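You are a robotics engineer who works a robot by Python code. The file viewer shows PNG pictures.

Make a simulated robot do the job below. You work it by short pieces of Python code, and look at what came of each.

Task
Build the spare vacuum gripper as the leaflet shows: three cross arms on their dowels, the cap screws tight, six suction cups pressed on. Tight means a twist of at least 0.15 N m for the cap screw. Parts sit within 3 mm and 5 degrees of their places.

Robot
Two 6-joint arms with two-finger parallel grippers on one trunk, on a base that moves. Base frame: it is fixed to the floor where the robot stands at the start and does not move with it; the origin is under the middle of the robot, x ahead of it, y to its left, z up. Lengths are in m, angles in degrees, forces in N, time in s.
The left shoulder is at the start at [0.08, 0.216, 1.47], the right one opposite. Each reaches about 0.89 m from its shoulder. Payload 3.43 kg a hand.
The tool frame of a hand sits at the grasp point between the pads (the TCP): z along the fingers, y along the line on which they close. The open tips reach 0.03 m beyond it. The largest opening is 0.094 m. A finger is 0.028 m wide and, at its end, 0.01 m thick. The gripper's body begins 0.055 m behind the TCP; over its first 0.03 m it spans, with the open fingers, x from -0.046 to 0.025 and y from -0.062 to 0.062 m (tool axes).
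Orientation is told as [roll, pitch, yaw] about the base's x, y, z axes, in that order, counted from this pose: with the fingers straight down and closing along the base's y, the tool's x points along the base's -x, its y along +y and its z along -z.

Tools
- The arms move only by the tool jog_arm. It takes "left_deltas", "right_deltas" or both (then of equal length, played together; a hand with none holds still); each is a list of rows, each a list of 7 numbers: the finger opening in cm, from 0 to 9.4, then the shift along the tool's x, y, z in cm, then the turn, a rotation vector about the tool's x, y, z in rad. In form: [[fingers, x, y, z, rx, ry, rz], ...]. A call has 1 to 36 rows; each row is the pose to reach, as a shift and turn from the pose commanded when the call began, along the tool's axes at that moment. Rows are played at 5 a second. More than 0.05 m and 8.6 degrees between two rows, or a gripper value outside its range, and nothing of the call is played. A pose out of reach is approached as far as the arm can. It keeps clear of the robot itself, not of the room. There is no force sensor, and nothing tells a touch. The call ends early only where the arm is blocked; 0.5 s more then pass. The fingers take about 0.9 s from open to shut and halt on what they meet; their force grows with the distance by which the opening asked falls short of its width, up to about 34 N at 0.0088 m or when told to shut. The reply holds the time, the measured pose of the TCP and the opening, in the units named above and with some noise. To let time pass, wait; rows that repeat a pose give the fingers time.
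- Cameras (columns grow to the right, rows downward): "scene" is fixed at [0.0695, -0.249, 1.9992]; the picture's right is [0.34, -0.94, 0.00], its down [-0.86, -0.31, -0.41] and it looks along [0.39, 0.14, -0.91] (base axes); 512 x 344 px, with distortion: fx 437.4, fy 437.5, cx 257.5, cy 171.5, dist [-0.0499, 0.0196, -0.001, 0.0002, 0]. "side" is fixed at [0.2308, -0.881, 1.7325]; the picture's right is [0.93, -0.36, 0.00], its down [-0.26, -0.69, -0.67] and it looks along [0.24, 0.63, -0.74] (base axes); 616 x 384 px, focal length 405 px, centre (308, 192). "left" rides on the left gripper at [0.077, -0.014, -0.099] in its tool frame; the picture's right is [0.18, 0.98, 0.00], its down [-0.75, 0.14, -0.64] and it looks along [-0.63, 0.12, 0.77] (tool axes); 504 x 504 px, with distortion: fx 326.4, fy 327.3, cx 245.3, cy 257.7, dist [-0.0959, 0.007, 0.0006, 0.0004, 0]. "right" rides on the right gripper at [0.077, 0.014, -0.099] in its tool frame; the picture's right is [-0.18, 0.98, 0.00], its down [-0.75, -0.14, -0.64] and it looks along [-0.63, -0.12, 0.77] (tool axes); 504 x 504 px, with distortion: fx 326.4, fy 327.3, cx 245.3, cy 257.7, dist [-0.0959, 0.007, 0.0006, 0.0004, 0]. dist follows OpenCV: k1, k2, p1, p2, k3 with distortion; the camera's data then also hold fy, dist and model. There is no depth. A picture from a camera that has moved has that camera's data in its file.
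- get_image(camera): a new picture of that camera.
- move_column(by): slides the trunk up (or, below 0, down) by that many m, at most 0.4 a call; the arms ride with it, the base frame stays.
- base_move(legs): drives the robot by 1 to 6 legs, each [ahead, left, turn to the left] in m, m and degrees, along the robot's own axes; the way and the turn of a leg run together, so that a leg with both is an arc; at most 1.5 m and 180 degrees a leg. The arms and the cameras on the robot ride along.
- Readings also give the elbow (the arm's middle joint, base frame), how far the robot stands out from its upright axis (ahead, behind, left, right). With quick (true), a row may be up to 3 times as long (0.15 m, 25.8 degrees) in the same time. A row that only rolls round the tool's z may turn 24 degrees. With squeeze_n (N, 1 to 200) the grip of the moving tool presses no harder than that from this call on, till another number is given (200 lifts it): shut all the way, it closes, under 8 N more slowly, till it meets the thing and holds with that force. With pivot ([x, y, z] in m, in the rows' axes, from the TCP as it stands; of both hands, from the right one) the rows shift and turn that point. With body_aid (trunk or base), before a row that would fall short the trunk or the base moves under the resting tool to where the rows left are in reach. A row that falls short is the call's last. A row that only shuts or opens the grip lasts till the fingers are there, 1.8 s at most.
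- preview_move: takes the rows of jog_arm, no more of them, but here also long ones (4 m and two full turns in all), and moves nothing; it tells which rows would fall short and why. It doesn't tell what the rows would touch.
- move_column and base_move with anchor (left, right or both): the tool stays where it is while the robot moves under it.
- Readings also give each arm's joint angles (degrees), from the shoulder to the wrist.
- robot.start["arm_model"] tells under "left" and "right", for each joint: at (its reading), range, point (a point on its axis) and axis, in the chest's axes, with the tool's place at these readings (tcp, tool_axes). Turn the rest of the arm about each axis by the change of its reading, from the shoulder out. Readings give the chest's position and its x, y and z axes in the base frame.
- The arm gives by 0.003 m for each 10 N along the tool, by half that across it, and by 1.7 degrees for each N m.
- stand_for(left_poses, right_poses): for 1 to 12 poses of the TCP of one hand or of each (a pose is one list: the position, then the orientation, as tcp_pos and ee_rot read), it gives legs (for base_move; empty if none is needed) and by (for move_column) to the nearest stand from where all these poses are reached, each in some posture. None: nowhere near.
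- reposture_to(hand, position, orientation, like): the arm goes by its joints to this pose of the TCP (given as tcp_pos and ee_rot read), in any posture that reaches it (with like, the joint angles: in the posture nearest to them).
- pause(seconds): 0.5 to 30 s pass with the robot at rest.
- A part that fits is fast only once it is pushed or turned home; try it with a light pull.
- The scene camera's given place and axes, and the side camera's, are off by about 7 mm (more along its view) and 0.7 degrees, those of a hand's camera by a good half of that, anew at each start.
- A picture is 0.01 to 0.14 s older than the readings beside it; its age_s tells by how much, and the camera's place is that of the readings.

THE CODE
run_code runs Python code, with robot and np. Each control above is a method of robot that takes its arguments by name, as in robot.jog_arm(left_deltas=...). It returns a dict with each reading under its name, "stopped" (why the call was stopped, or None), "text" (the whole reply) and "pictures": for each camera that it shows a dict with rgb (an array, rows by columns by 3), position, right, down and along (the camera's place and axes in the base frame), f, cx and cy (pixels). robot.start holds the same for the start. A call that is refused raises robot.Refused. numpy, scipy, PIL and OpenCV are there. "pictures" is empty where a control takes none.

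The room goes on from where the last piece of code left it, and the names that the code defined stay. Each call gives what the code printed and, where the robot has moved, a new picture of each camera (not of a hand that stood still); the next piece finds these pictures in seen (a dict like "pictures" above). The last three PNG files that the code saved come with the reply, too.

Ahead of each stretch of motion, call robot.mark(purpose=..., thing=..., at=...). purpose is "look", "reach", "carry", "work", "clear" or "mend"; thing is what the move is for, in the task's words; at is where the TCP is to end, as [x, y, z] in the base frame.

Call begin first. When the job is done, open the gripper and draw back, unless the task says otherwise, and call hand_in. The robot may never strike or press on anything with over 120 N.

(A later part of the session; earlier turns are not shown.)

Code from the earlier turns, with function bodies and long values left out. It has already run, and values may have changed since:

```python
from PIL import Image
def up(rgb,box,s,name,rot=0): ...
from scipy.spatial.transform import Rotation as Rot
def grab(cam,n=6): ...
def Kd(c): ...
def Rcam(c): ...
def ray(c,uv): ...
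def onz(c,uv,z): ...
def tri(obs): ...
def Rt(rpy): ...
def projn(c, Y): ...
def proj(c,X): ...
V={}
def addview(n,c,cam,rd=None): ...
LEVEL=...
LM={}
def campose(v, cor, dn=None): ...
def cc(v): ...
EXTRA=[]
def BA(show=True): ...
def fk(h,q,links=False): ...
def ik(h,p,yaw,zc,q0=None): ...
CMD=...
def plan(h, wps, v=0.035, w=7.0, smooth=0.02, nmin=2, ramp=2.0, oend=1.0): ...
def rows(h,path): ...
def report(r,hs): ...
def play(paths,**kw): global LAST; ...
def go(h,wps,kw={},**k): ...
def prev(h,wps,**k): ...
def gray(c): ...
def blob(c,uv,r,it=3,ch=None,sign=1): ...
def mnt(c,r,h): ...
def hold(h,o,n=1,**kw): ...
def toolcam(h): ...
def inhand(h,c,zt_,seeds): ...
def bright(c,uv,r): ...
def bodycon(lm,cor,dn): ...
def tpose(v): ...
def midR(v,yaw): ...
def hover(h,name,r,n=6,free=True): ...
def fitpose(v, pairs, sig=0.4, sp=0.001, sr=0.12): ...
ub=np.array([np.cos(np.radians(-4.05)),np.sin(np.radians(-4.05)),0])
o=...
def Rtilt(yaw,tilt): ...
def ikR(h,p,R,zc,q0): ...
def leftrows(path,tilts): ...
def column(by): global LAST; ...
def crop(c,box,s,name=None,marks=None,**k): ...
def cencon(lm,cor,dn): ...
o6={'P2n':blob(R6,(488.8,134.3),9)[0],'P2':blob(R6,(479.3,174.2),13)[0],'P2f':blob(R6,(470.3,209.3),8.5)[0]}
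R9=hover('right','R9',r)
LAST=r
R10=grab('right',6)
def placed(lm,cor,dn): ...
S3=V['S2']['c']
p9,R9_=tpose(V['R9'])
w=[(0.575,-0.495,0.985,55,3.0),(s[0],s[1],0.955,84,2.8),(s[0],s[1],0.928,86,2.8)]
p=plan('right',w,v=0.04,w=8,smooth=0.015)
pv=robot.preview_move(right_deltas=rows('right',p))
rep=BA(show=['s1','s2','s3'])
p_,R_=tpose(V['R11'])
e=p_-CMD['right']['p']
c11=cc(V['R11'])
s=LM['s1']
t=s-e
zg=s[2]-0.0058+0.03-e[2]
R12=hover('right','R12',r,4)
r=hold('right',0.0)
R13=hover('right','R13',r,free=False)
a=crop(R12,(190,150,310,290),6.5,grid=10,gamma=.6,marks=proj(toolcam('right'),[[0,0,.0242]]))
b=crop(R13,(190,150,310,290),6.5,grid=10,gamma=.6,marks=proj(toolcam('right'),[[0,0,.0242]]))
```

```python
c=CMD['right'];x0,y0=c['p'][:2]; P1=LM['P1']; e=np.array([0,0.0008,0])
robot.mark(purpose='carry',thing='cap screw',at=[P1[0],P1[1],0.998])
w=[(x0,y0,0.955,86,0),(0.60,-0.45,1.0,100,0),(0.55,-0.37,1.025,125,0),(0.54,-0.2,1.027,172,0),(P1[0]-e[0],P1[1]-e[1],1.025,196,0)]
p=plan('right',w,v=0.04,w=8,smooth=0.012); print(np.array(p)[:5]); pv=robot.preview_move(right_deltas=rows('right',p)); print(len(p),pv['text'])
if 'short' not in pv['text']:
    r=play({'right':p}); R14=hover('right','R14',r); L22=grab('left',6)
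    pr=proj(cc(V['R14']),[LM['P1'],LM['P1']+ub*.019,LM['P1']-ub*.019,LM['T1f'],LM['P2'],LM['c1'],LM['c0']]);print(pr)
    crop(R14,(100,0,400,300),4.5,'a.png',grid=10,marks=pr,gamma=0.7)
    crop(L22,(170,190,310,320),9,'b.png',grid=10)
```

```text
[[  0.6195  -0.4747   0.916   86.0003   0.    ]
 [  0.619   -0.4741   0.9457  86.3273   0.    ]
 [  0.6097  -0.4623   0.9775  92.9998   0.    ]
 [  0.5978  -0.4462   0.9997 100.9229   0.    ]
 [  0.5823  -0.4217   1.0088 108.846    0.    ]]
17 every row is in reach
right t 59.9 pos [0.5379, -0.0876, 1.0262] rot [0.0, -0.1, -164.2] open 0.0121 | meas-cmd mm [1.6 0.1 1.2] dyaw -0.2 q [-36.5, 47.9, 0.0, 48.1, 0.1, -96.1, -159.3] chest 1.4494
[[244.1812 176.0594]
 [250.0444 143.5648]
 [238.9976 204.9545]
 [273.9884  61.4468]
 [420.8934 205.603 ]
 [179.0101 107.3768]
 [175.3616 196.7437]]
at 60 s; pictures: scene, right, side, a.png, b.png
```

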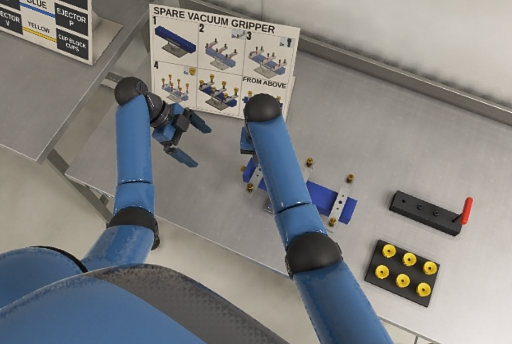

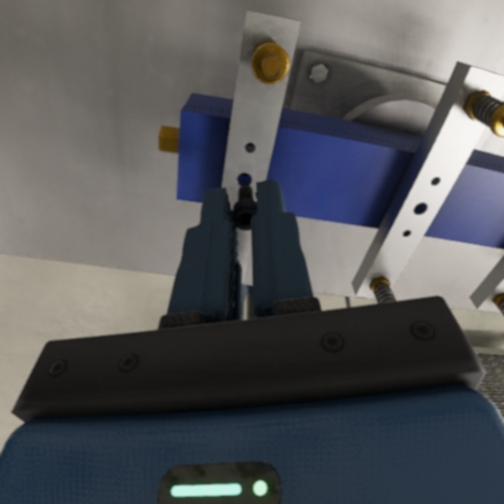

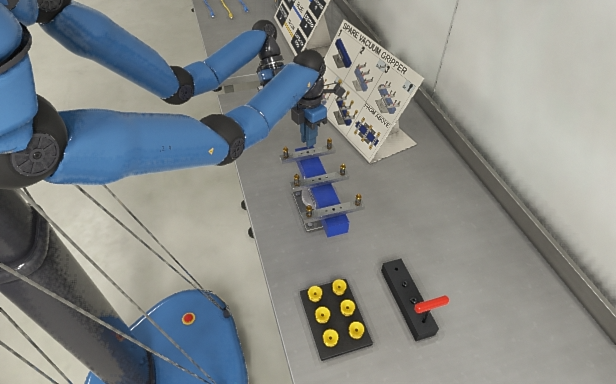

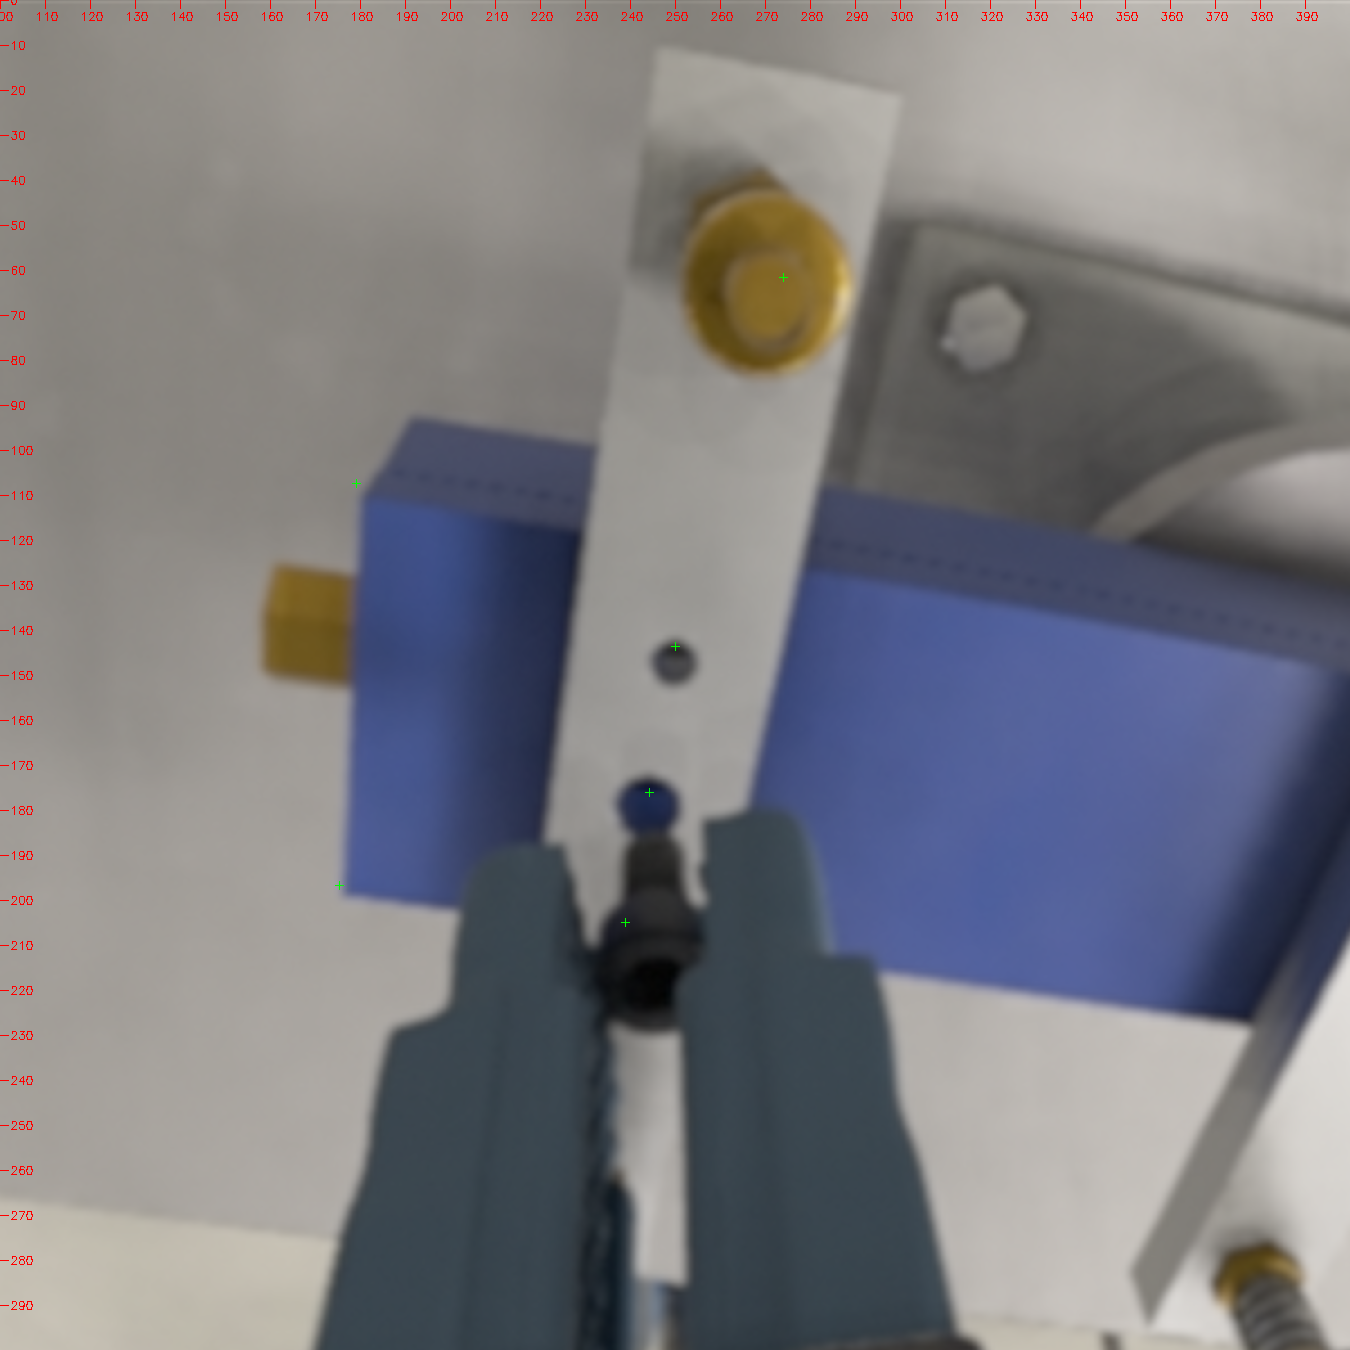

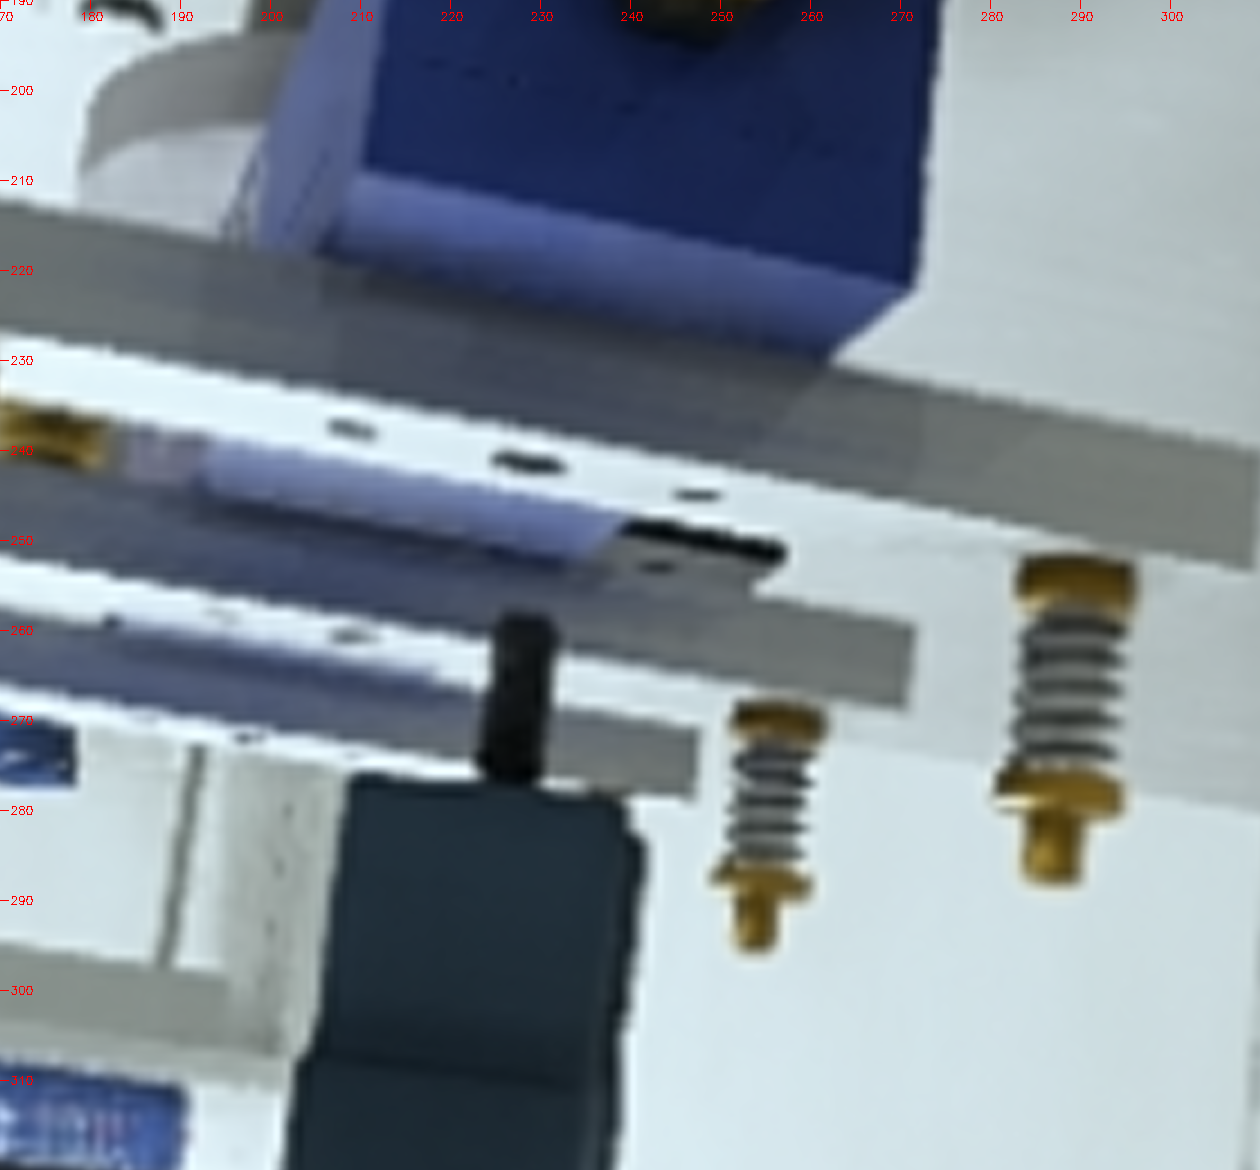

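```python
V['R14']['obs']={'P1':(244.3,179.2),'P1f':blob(R14,(249.9,147.2),8)[0],'T1f':(270.6,66),'c1':(180.7,110),'c0':(176.4,198.7),'P2':blob(R14,(420.5,208),11)[0],'P2f':blob(R14,(435.5,181),7.5)[0],'P2n':blob(R14,(406.5,233.5),7)[0]}
V['R14']['sp']=0.0006
V['L21']['obs'].update(P1f=(247.8,244.2))
V['R1']['obs']['T1f']=(493.5,271);V['R1']['obs']['T2f']=(454,104.3)
rep=BA(show=['P1','P2','P3','T1f','T2f']);print(rep['R14'],rep['R1'])
p_,R_=tpose(V['R14']);print('pose',p_,p_-CMD['right']['p'],Rot.from_matrix(R_@np.diag([-1,1,-1])).as_euler('xyz',degrees=True))
def leftview(c,pairs):
    v=dict(c=c,cam='left',p=V['L21']['p'].copy(),R=V['L21']['R'].copy()); 
    v['p']=v['p']+[0,0,LAST['chest position'][2]-1.4489]
    fitpose(v,pairs,sp=0.002,sr=0.2); return cc(v)
def ony(c,uv,y):
    v=ray(c,uv); return c['position']+v*(y-c['position'][1])/v[1]
cl=leftview(L22,[(LM['P1'],(228.7,241.4)),(LM['P1']+ub*.019,(247.5,245)),(LM['P1']-ub*.019,(209,237.7)),(LM['c0'],(210.3,208.7)),(LM['c1'],(272,222)),(LM['T1f'],(287,287.8)),(LM['P2'],(209.2,260.7))])
tip=ony(cl,(228.4,258.8),p_[1]); print('tip',tip,'in tool',R_.T@(tip-p_),'shank',ony(cl,(226.7,275),p_[1]))
print(proj(toolcam('right'),[[0,0,.0242],[0,0,.0322],[0.0035,0,.052],[0,0,.052]]))
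crop(R14,(215,165,275,235),16,'a.png',grid=5,gamma=.6,marks=proj(toolcam('right'),[[0,0,.0242],[0.0035,0,.052],[0,0,.052]]))
```

```text
cost 78.9 n 378
scene [  8.2    0.51 -11.1 ] [-0.52  0.09  0.38] sd [3.41 2.57 1.92] [0.17 0.12 0.06]
side [-3.51 -6.06  1.91] [ 0.02 -0.26 -0.04] sd [2.59 1.53 2.83] [0.13 0.12 0.11]
left [ 2.59 -4.63  0.8 ] [-0.07  0.27  0.15] sd [0.34 0.25 0.51] [0.08 0.08 0.07]
right [ 2.9   0.84 -2.23] [-0.24 -0.03  0.27] sd [0.35 0.29 0.53] [0.11 0.09 0.07]
P1 [ 0.536  -0.0869  0.9572] [0.3 0.2 0.6]
P2 [ 0.5283 -0.1963  0.9572] [0.3 0.2 0.5]
P3 [ 0.5207 -0.3061  0.9572] [0.3 0.3 0.6]
T1f [ 0.5997 -0.0908  0.9918] [0.3 0.3 0.6]
T2f [ 0.592  -0.2002  0.9919] [0.3 0.2 0.5]
res S {'Ap1': [-0.2, -1.0], 'Ap2': [-0.4, -1.0]}
{'P1': [0.2, -0.3], 'P1f': [-0.0, -0.0], 'T1f': [0.2, 0.1], 'c1': [-0.4, 0.2], 'c0': [-0.1, 0.0], 'P2': [0.1, -0.1], 'P2f': [-0.1, -0.0], 'P2n': [0.0, -0.0]} {'C': [-0.1, -0.0], 'Cb': [-0.1, -0.0], 'Ca': [-0.0, -0.1], 'leaf': [0.2, -0.2], 'T2f': [-0.0, 0.0], 'T1f': [0.2, 0.3]}
pose [ 0.538  -0.0874  1.0255] [0.0017 0.0003 0.0005] [  -0.0508   -0.003  -164.0713]
fit dn [ 1.18  0.91 -0.86] [-0.    0.15  0.16] res px [-0.1  0.1  0.1  0.1  0.2  0.1 -0.5 -0.   0.2 -0.1  0.1 -0.4  0.   0.1]
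tip [ 0.538  -0.0874  0.9738] in tool [0.     0.0001 0.0518] shank [ 0.5385 -0.0874  0.9893]
[[245.606  218.5888]
 [245.6249 209.3633]
 [244.4406 183.5084]
 [245.6663 189.4895]]
at 60 s; pictures: a.png
```

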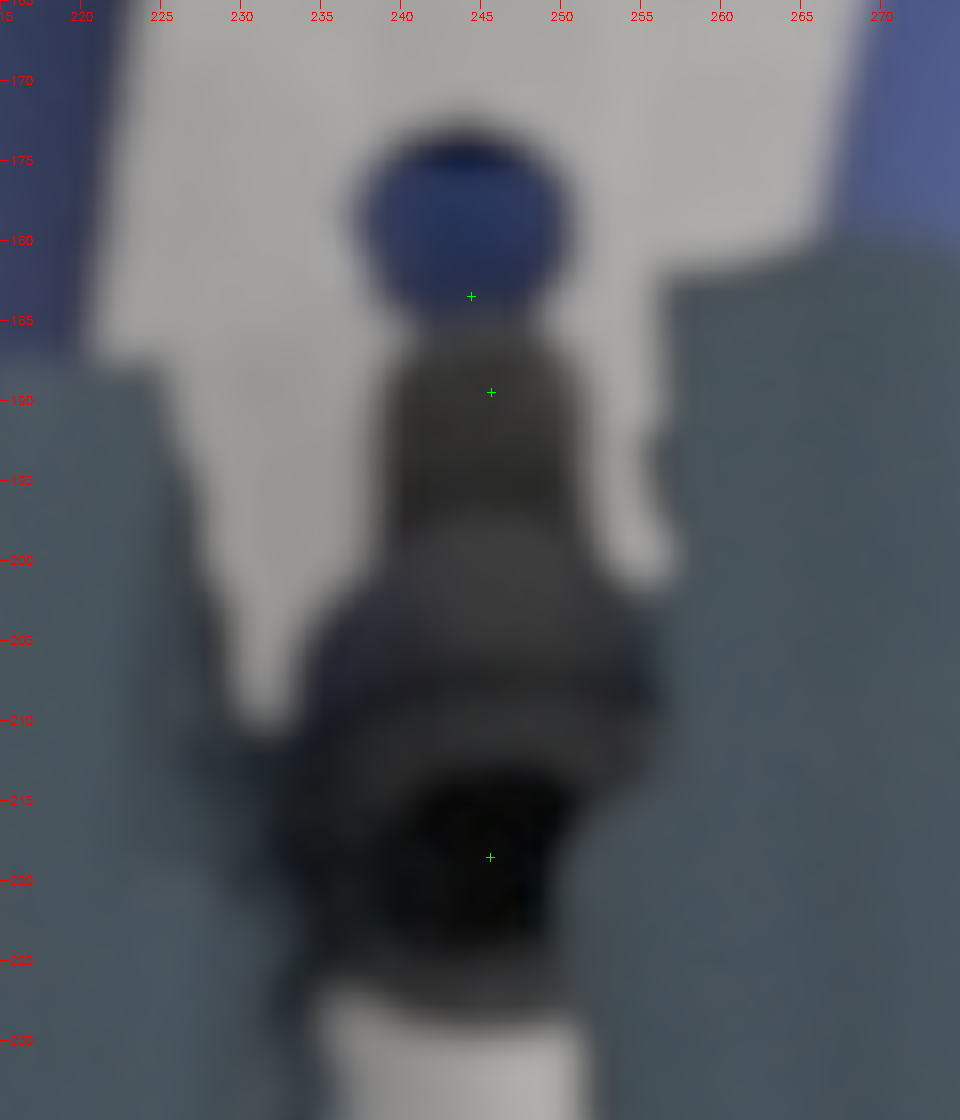

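```python
c=CMD['right'];d=LM['P1']-p_;x,y=c['p'][:2]+d[:2]; print(x,y)
r=play({'right':[np.array([x,y,z,196,0]) for z in (1.022,1.016,1.011,1.007,1.002,0.998,0.995,0.993)]})
R15=hover('right','R15',r,free=False); L23=grab('left',6)
a=crop(R15,(200,150,300,250),8,grid=10,gamma=.6,marks=proj(toolcam('right'),[[0,0,.0242]]));b=crop(L23,(195,220,275,300),10,grid=10)
Image.fromarray(np.hstack([a,b])).save('a.png')
```

```text
0.5342662566566866 -0.08715482340743189
right t 61.7 pos [0.5363, -0.0867, 0.994] rot [0.1, -0.1, -164.2] open 0.0121 | meas-cmd mm [2.  0.5 1. ] dyaw -0.2 q [-36.7, 48.2, 0.0, 42.1, 0.0, -90.3, -159.1] chest 1.4494
at 62 s; pictures: scene, right, side, a.png
```

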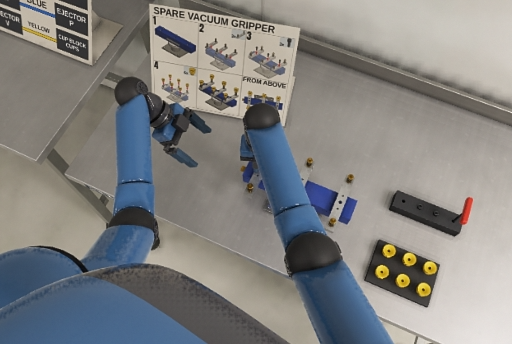

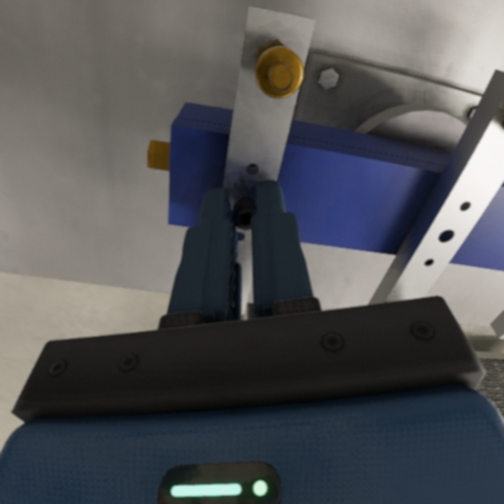

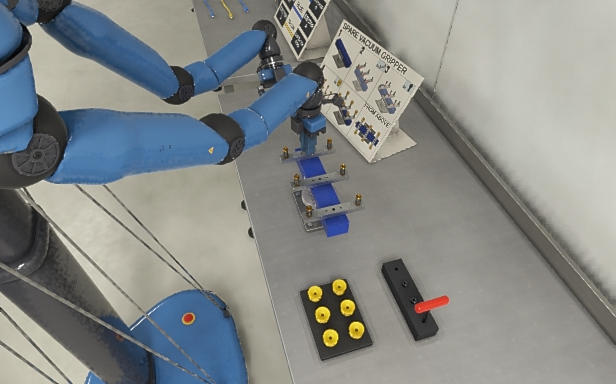

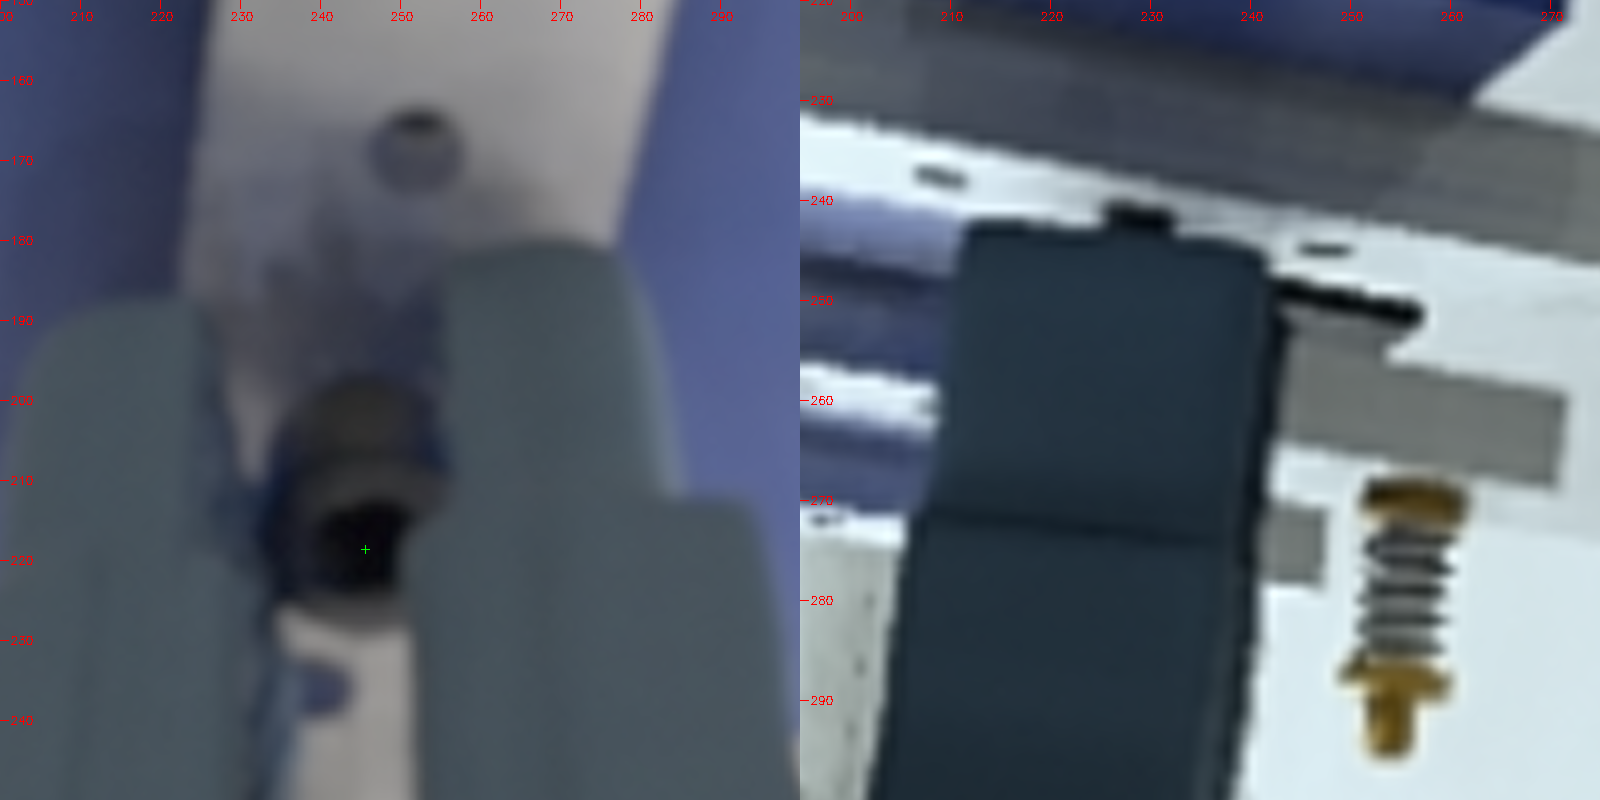

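```python
def known():
    K={}
    for i in '123':
        P=LM['P'+i]; K['P'+i]=P;K['P'+i+'f']=P+ub*.019;K['P'+i+'n']=P-ub*.019
    return K
def autofit(v,skip=(),extra=[],show=None,sp=0.0015,sr=0.15,tol=4.5):
    # fit the pose of a hand view to the visible holes of the mounted cross arms
    v['dn']=np.zeros(6);c=cc(v);prs=list(extra);K=known();used=[]
    for k,X in K.items():
        if k in skip: continue
        uv=proj(c,X)[0]; dist=np.linalg.norm(X-c['position'])
        rad=(0.0043 if len(k)==2 else 0.0027)*326/dist*(1+((uv[0]-245)**2+(uv[1]-258)**2)/326**2*.7)
        if not(rad+3<uv[0]<501-rad and rad+3<uv[1]<290): continue
        # behind the fingers?
        p_,R_=tpose(v); Xt=R_.T@(X-p_); tc_=toolcam(v['cam'])['position']; hid=False; op=v.get('open',0.012)/2
        for s_ in np.linspace(0.4,1,40):
            q=tc_+(Xt-tc_)*s_
            if q[2]<0.032 and abs(q[0])<0.018 and op-0.003<abs(q[1])<op+0.021: hid=True
        if hid: continue
        try: b,rr=blob(v['c'],uv,rad+4.5,it=5)
        except Exception: continue
        if np.isfinite(b[0]) and np.hypot(*(np.array(b)-uv))<tol and 0.55*rad<rr<1.25*rad: prs.append((X,b));used.append(k)
    print(used); p_,R_=fitpose(v,prs,sp=sp,sr=sr)
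    print('pose',p_,'-cmd',np.round((p_-CMD[v['cam']]['p'])*1000,2),np.round(Rot.from_matrix(R_@np.diag([-1,1,-1])).as_euler('xyz',degrees=True),2))
    return p_,R_
autofit(V['R15'],skip=('P1','P1n'),extra=[(LM['c0'],(168.7,222.7))][:0])
robot.mark(purpose='work',thing='cap screw',at=[P1[0],P1[1],0.9894])
r=play({'right':[np.array([x,y,z,196,0]) for z in (0.991,0.9895)]})
R16=hover('right','R16',r,free=False); L24=grab('left',6)
autofit(V['R16'],skip=('P1','P1n'))
a=crop(R16,(200,150,300,250),8,grid=10,gamma=.6,marks=proj(toolcam('right'),[[0,0,.0242]]));b=crop(L24,(195,220,275,300),10,grid=10)
Image.fromarray(np.hstack([a,b])).save('a.png')
```

```text
['P2', 'P2f', 'P2n']
fit dn [0.18 0.06 0.18] [-0.   -0.01 -0.01] res px [ 0.  -0.   0.1 -0.  -0.1  0. ]
pose [ 0.5365 -0.0866  0.9942] -cmd [2.21 0.52 1.18] [   0.11   -0.09 -164.21]
right t 62.3 pos [0.5362, -0.0866, 0.9939] rot [0.0, -0.1, -164.3] open 0.0121 | meas-cmd mm [1.9 0.6 4.4] dyaw -0.3 q [-36.7, 48.6, 0.0, 41.2, 0.0, -89.8, -159.1] chest 1.4495
['P2', 'P2f', 'P2n']
fit dn [ 0.41 -0.15  0.28] [-0.01 -0.01 -0.  ] res px [ 0.  -0.   0.1 -0.  -0.1  0. ]
pose [ 0.5366 -0.0867  0.9942] -cmd [2.34 0.41 4.68] [   0.01   -0.1  -164.3 ]
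at 62 s; pictures: scene, side, a.png
```

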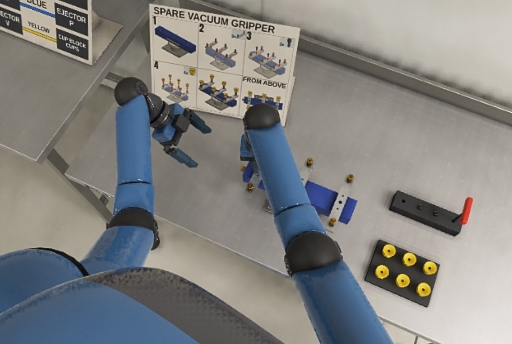

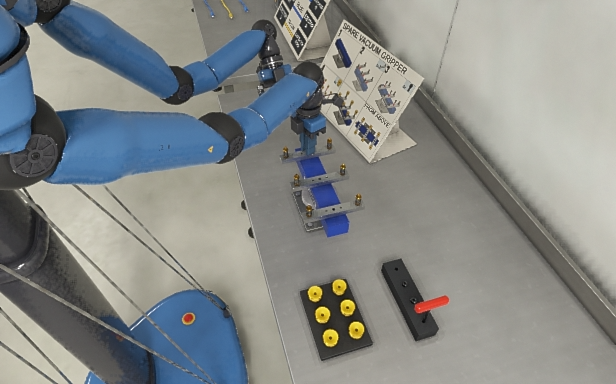

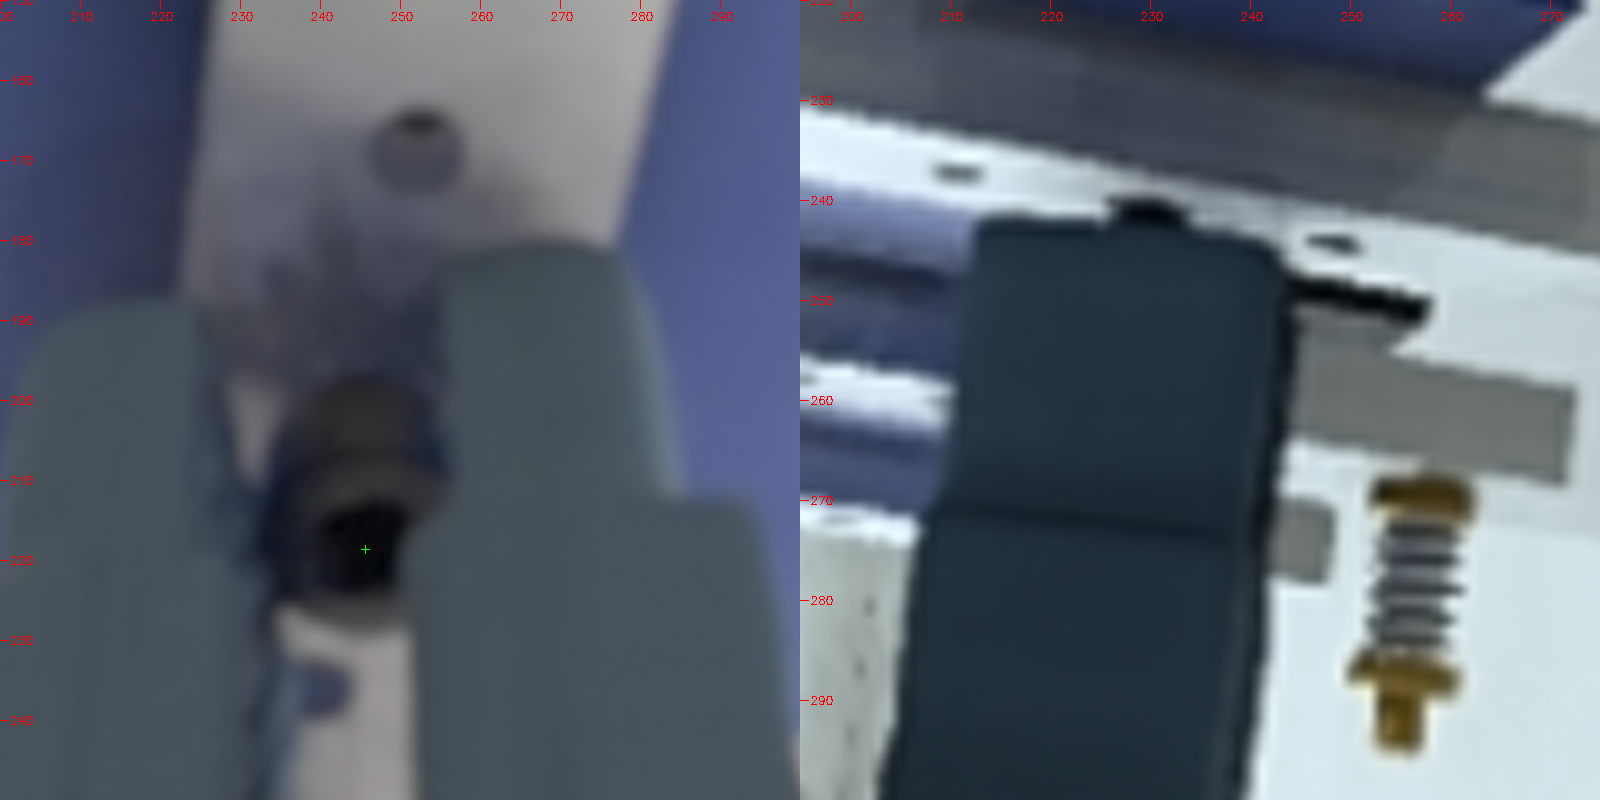

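```python
def roll(yaw1,o=None,z=None,step=23.5,first=8.0,last=10.0,pre=[],**kw):
    c=CMD['right'];o=c['o'] if o is None else o;p=c['p'].copy()
    if z is not None:p[2]=z
    y0=c['yaw'];sg=np.sign(yaw1-y0);tot=abs(yaw1-y0)
    n=int(np.ceil((tot-first-last)/step)); ang=[first]+list(first+(tot-first-last)*np.arange(1,n+1)/n)+[tot]
    return play({'right':list(pre)+[np.r_[p,y0+sg*a,o] for a in ang]},**kw)
r=roll(-130,z=0.9912)
R17=hover('right','R17',r,free=False); L25=grab('left',6)
autofit(V['R17'],skip=('P1',))
a=crop(R17,(200,150,300,250),8,grid=10,gamma=.6,marks=proj(toolcam('right'),[[0,0,.0242]]));b=crop(L25,(195,220,275,300),10,grid=10)
Image.fromarray(np.hstack([a,b])).save('a.png')
```

```text
right t 65.9 pos [0.5367, -0.0866, 0.9935] rot [0.0, 0.0, -130.0] open 0.0121 | meas-cmd mm [2.4 0.6 2.3] dyaw 0.0 q [-36.7, 48.3, 0.0, 41.5, 0.0, -89.9, 166.7] chest 1.4491
[]
Traceback (most recent call last):
  File "code49", line 10, in <module>
    autofit(V['R17'],skip=('P1',))
    ~~~~~~~^^^^^^^^^^^^^^^^^^^^^^^
  File "code48", line 24, in autofit
    print(used); p_,R_=fitpose(v,prs,sp=sp,sr=sr)
                       ~~~~~~~^^^^^^^^^^^^^^^^^^^
  File "code30", line 7, in fitpose
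    s=least_squares(f,np.zeros(6),x_scale=1e-3,loss='soft_l1',f_scale=2); v['dn']=s.x
  File "code30", line 6, in f
    p,R=campose(v,COR[v['cam']],d); return np.r_[((projn(v['c'],(X-p)@R.T)-U)/sig).ravel(),d[:3]/sp,d[3:]/np.radians(sr)]
                                                                 ~^~
ValueError: operands could not be broadcast together with shapes (0,) (3,)
at 66 s; pictures: scene, right, side
```

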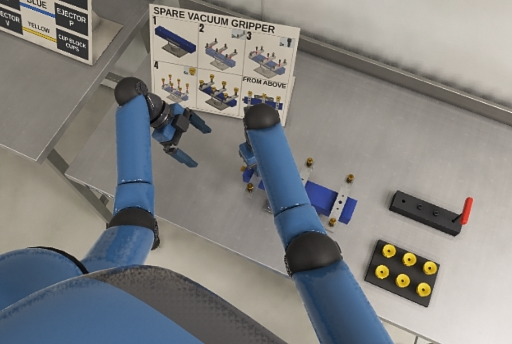

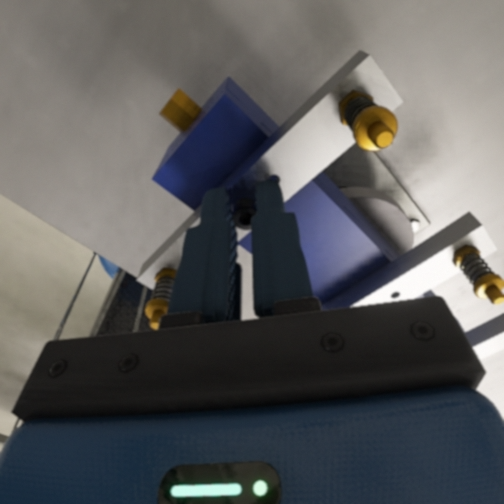

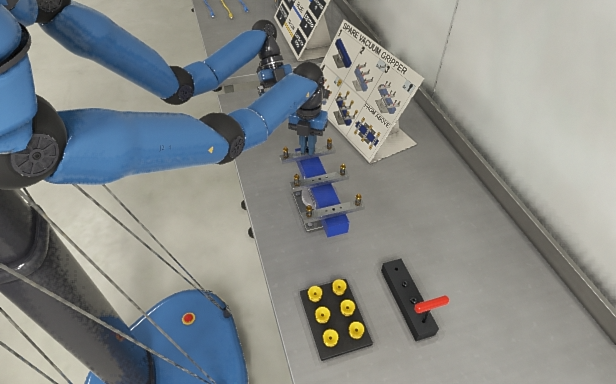

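```python
a=crop(R17,(200,150,300,250),8,grid=10,gamma=.6,marks=proj(toolcam('right'),[[0,0,.0242]]));b=crop(L25,(195,220,275,300),10,grid=10)
Image.fromarray(np.hstack([a,b])).save('a.png')
pr=proj(cc(V['R17']),[LM[k] for k in ('c0','c1','T1f','T2f','P2f')]);print(pr)
crop(R17,(130,60,504,320),4,'b.png',grid=10,marks=pr,gamma=.7)
```

```text
[[151.5049 179.7386]
 [222.9643  94.9407]
 [380.629  137.2877]
 [496.5595 298.092 ]
 [394.6821 294.5413]]
at 66 s; pictures: a.png, b.png
```

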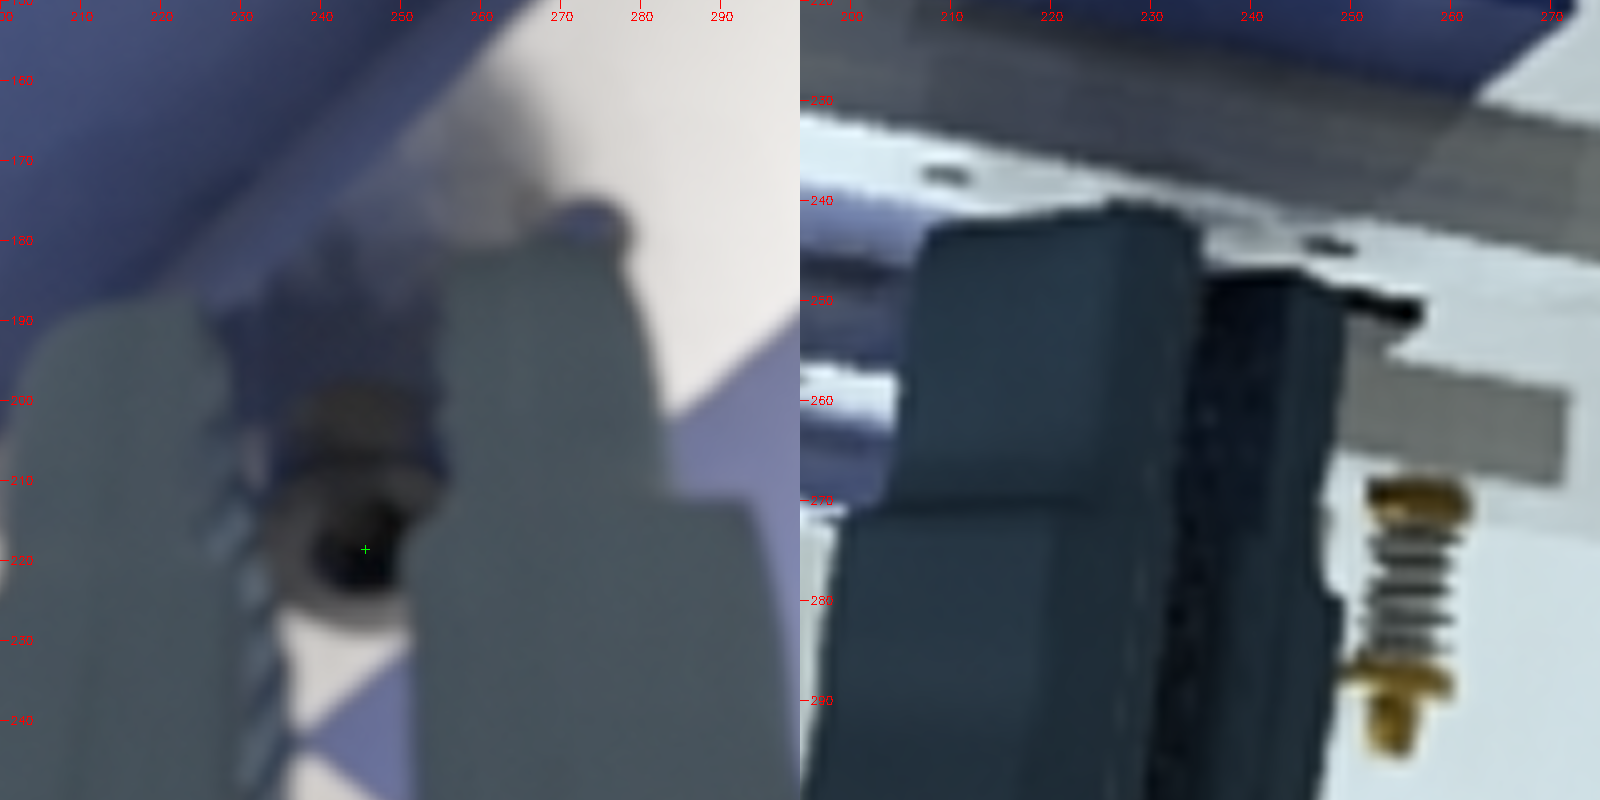

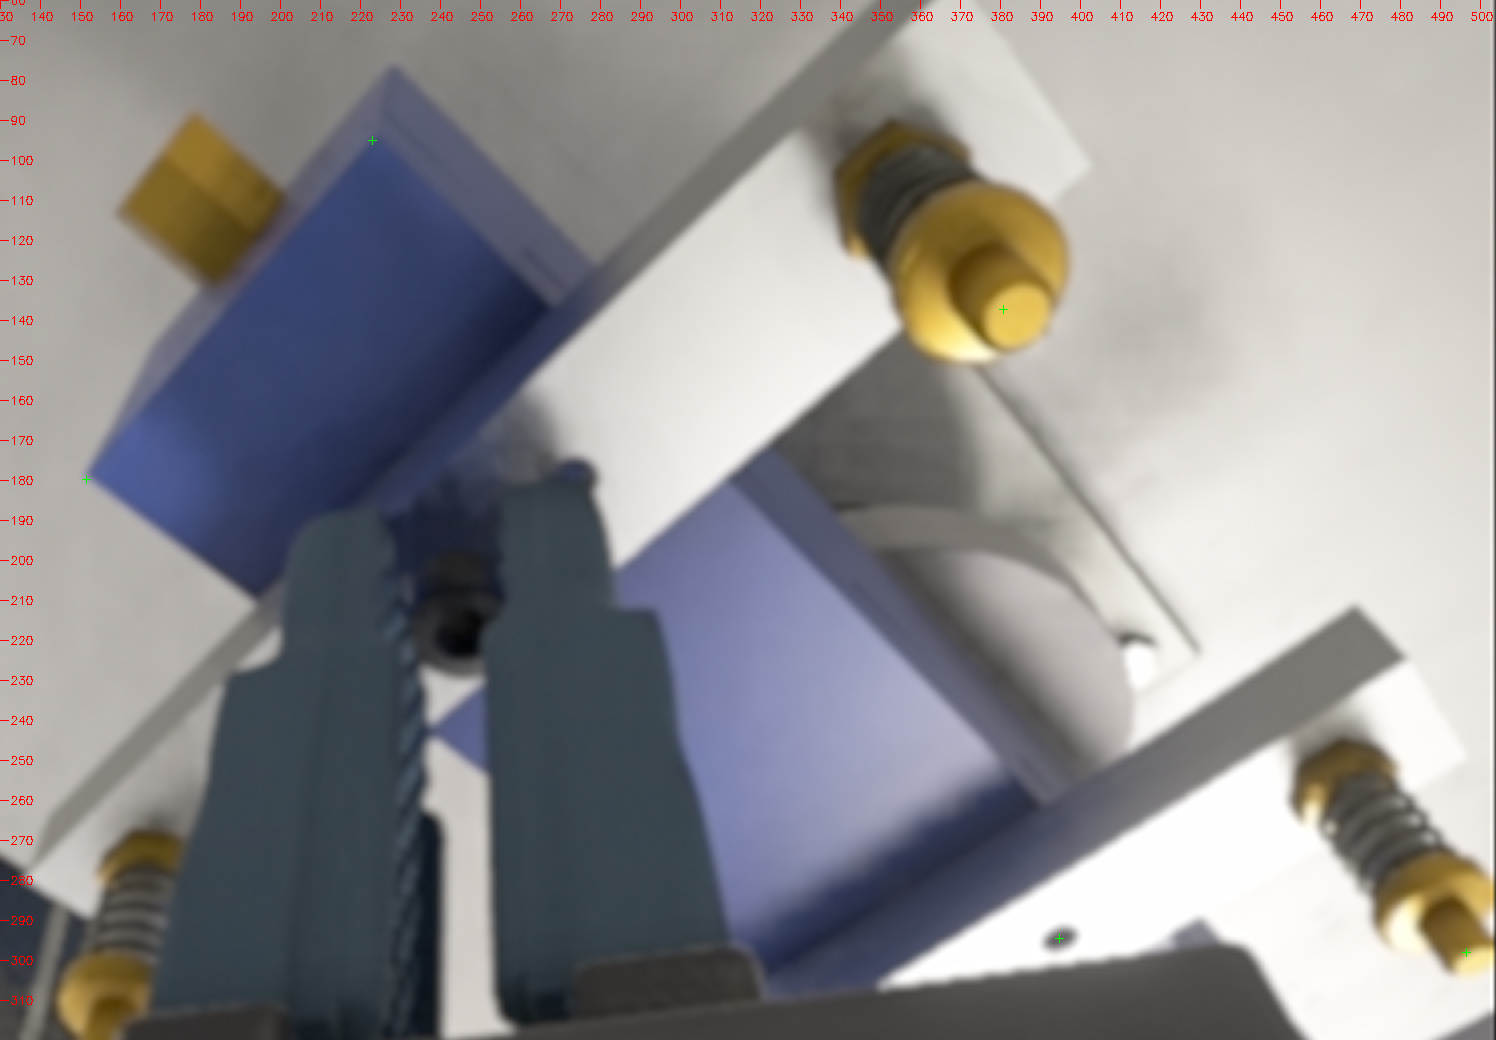

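```python
V['R17']['obs']={'c0':(151.8,178.3),'c1':(223.3,95),'T1f':(383.8,138.7),'T2f':(498.2,299),'P2f':blob(R17,(394.8,294.7),7)[0]}
V['R15']['obs']={'P1f':blob(R15,(252.2,169),9.5)[0],'P2':blob(R15,(446.5,236),12)[0],'P2f':blob(R15,(465,206),8)[0],'P2n':blob(R15,(429,263),7)[0],'T1f':(280,77)}
V['R15']['obs'].pop('T1f');V['R15']['obs'].pop('P1f')
rep=BA(show=['P1','P2','P3','T1f','T2f']);print(rep['R17'],rep['R15'])
for n in ('R14','R15','R17'): print(n,tpose(V[n])[0])
crop(R15,(150,40,330,260),6,'a.png',grid=10,gamma=.7,marks=proj(cc(V['R15']),[LM[k] for k in ('c0','c1','T1f','P1f')]))
```

```text
cost 87.0 n 394
scene [  8.3    0.55 -11.01] [-0.52  0.09  0.38] sd [3.41 2.57 1.91] [0.17 0.12 0.06]
side [-3.55 -6.14  1.86] [ 0.01 -0.26 -0.04] sd [2.59 1.53 2.82] [0.13 0.12 0.11]
left [ 2.59 -4.62  0.82] [-0.06  0.27  0.15] sd [0.33 0.25 0.49] [0.08 0.08 0.07]
right [ 2.82  0.86 -2.26] [-0.26 -0.02  0.27] sd [0.33 0.28 0.52] [0.1  0.09 0.07]
P1 [ 0.536  -0.0869  0.9573] [0.3 0.2 0.5]
P2 [ 0.5283 -0.1963  0.9573] [0.2 0.2 0.5]
P3 [ 0.5207 -0.3061  0.9573] [0.3 0.3 0.6]
T1f [ 0.5998 -0.0911  0.992 ] [0.3 0.3 0.5]
T2f [ 0.5921 -0.2002  0.9919] [0.3 0.2 0.5]
res S {'Ap1': [-0.2, -1.0], 'Ap2': [-0.4, -1.0]}
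res R17 {'c0': [-0.1, 0.9]}
{'c0': [-0.1, 0.9], 'c1': [0.4, -0.3], 'T1f': [-0.2, -0.2], 'T2f': [-0.2, 0.4], 'P2f': [0.2, -0.5]} {'P2': [0.0, -0.1], 'P2f': [-0.1, 0.1], 'P2n': [0.0, -0.0]}
R14 [ 0.5381 -0.0876  1.0256]
R15 [ 0.5362 -0.0869  0.994 ]
R17 [ 0.5364 -0.0865  0.9927]
at 66 s; pictures: a.png
```

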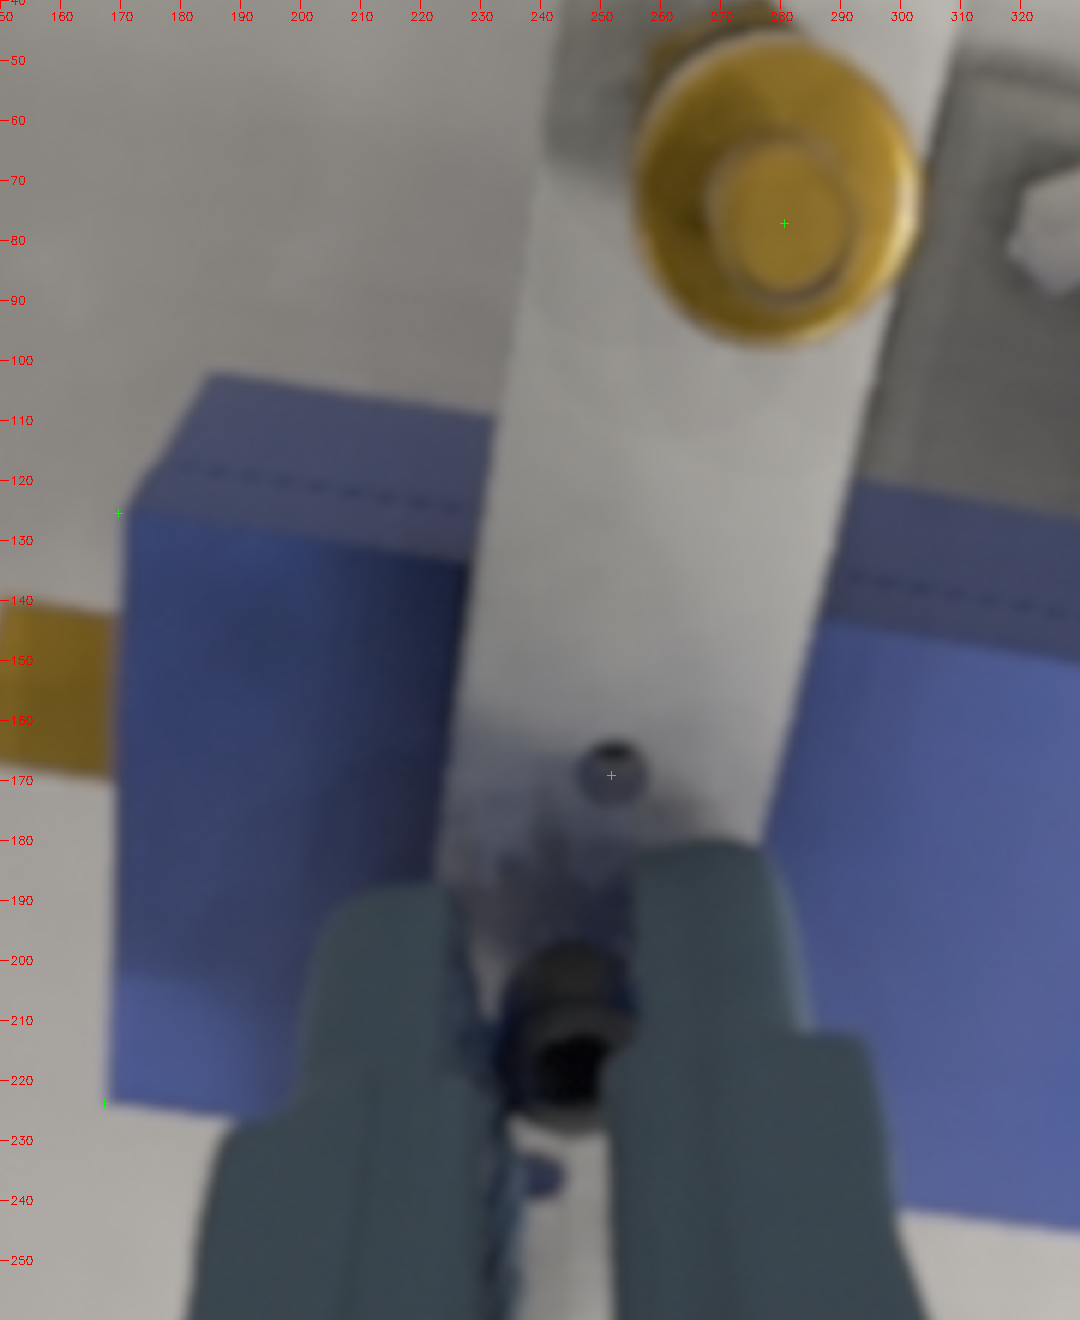

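```python
def rollrows(y0,y1,p,o,step=23.5,first=8.0,last=10.0):
    sg=np.sign(y1-y0);tot=abs(y1-y0)
    if tot<=first+last: 
        n=max(2,int(np.ceil(tot/8))); ang=list(tot*np.arange(1,n+1)/n)
    else:
        n=int(np.ceil((tot-first-last)/step)); ang=[first]+list(first+(tot-first-last)*np.arange(1,n+1)/n)+[tot]
    return [np.r_[p,y0+sg*a,o] for a in ang]
def stroke(xy,zgrip,zturn,yback,yend,o=2.2):
    c=CMD['right'];pg=np.r_[xy,zgrip];pt=np.r_[xy,zturn]
    path=[np.r_[c['p'],c['yaw'],o]]+rollrows(c['yaw'],yback,pg,o)+[np.r_[pg,yback,0]]+rollrows(yback,yend,pt,0)
    print('rows',len(path)); return play({'right':path})
def look(name,r,box=(195,220,275,300)):
    R_=hover('right',name,r,free=False); L_=grab('left',6)
    a=crop(R_,(205,175,285,255),10,grid=10,gamma=.5,marks=proj(toolcam('right'),[[0,0,.0242]]));b=crop(L_,box,800/(box[3]-box[1]),grid=10)
    Image.fromarray(np.hstack([a,b])).save('a.png'); return R_,L_
robot.mark(purpose='work',thing='cap screw',at=[P1[0],P1[1],0.9895])
xy1=np.array([x,y])
r=stroke(xy1,0.9923,0.9908,205,-130)
R18,L26=look('R18',r)
crop(R18,(130,60,504,320),4,'b.png',grid=10,marks=list(V['R17']['obs'].values()),gamma=.7)
```

```text
rows 34
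right t 74.8 pos [0.5371, -0.0856, 0.9913] rot [-0.2, 0.0, -130.5] open 0.0117 | meas-cmd mm [2.8 1.6 0.5] dyaw -0.5 q [-36.7, 48.3, 0.0, 41.2, 0.1, -89.4, 167.1] chest 1.4481
at 75 s; pictures: scene, side, a.png, b.png
```

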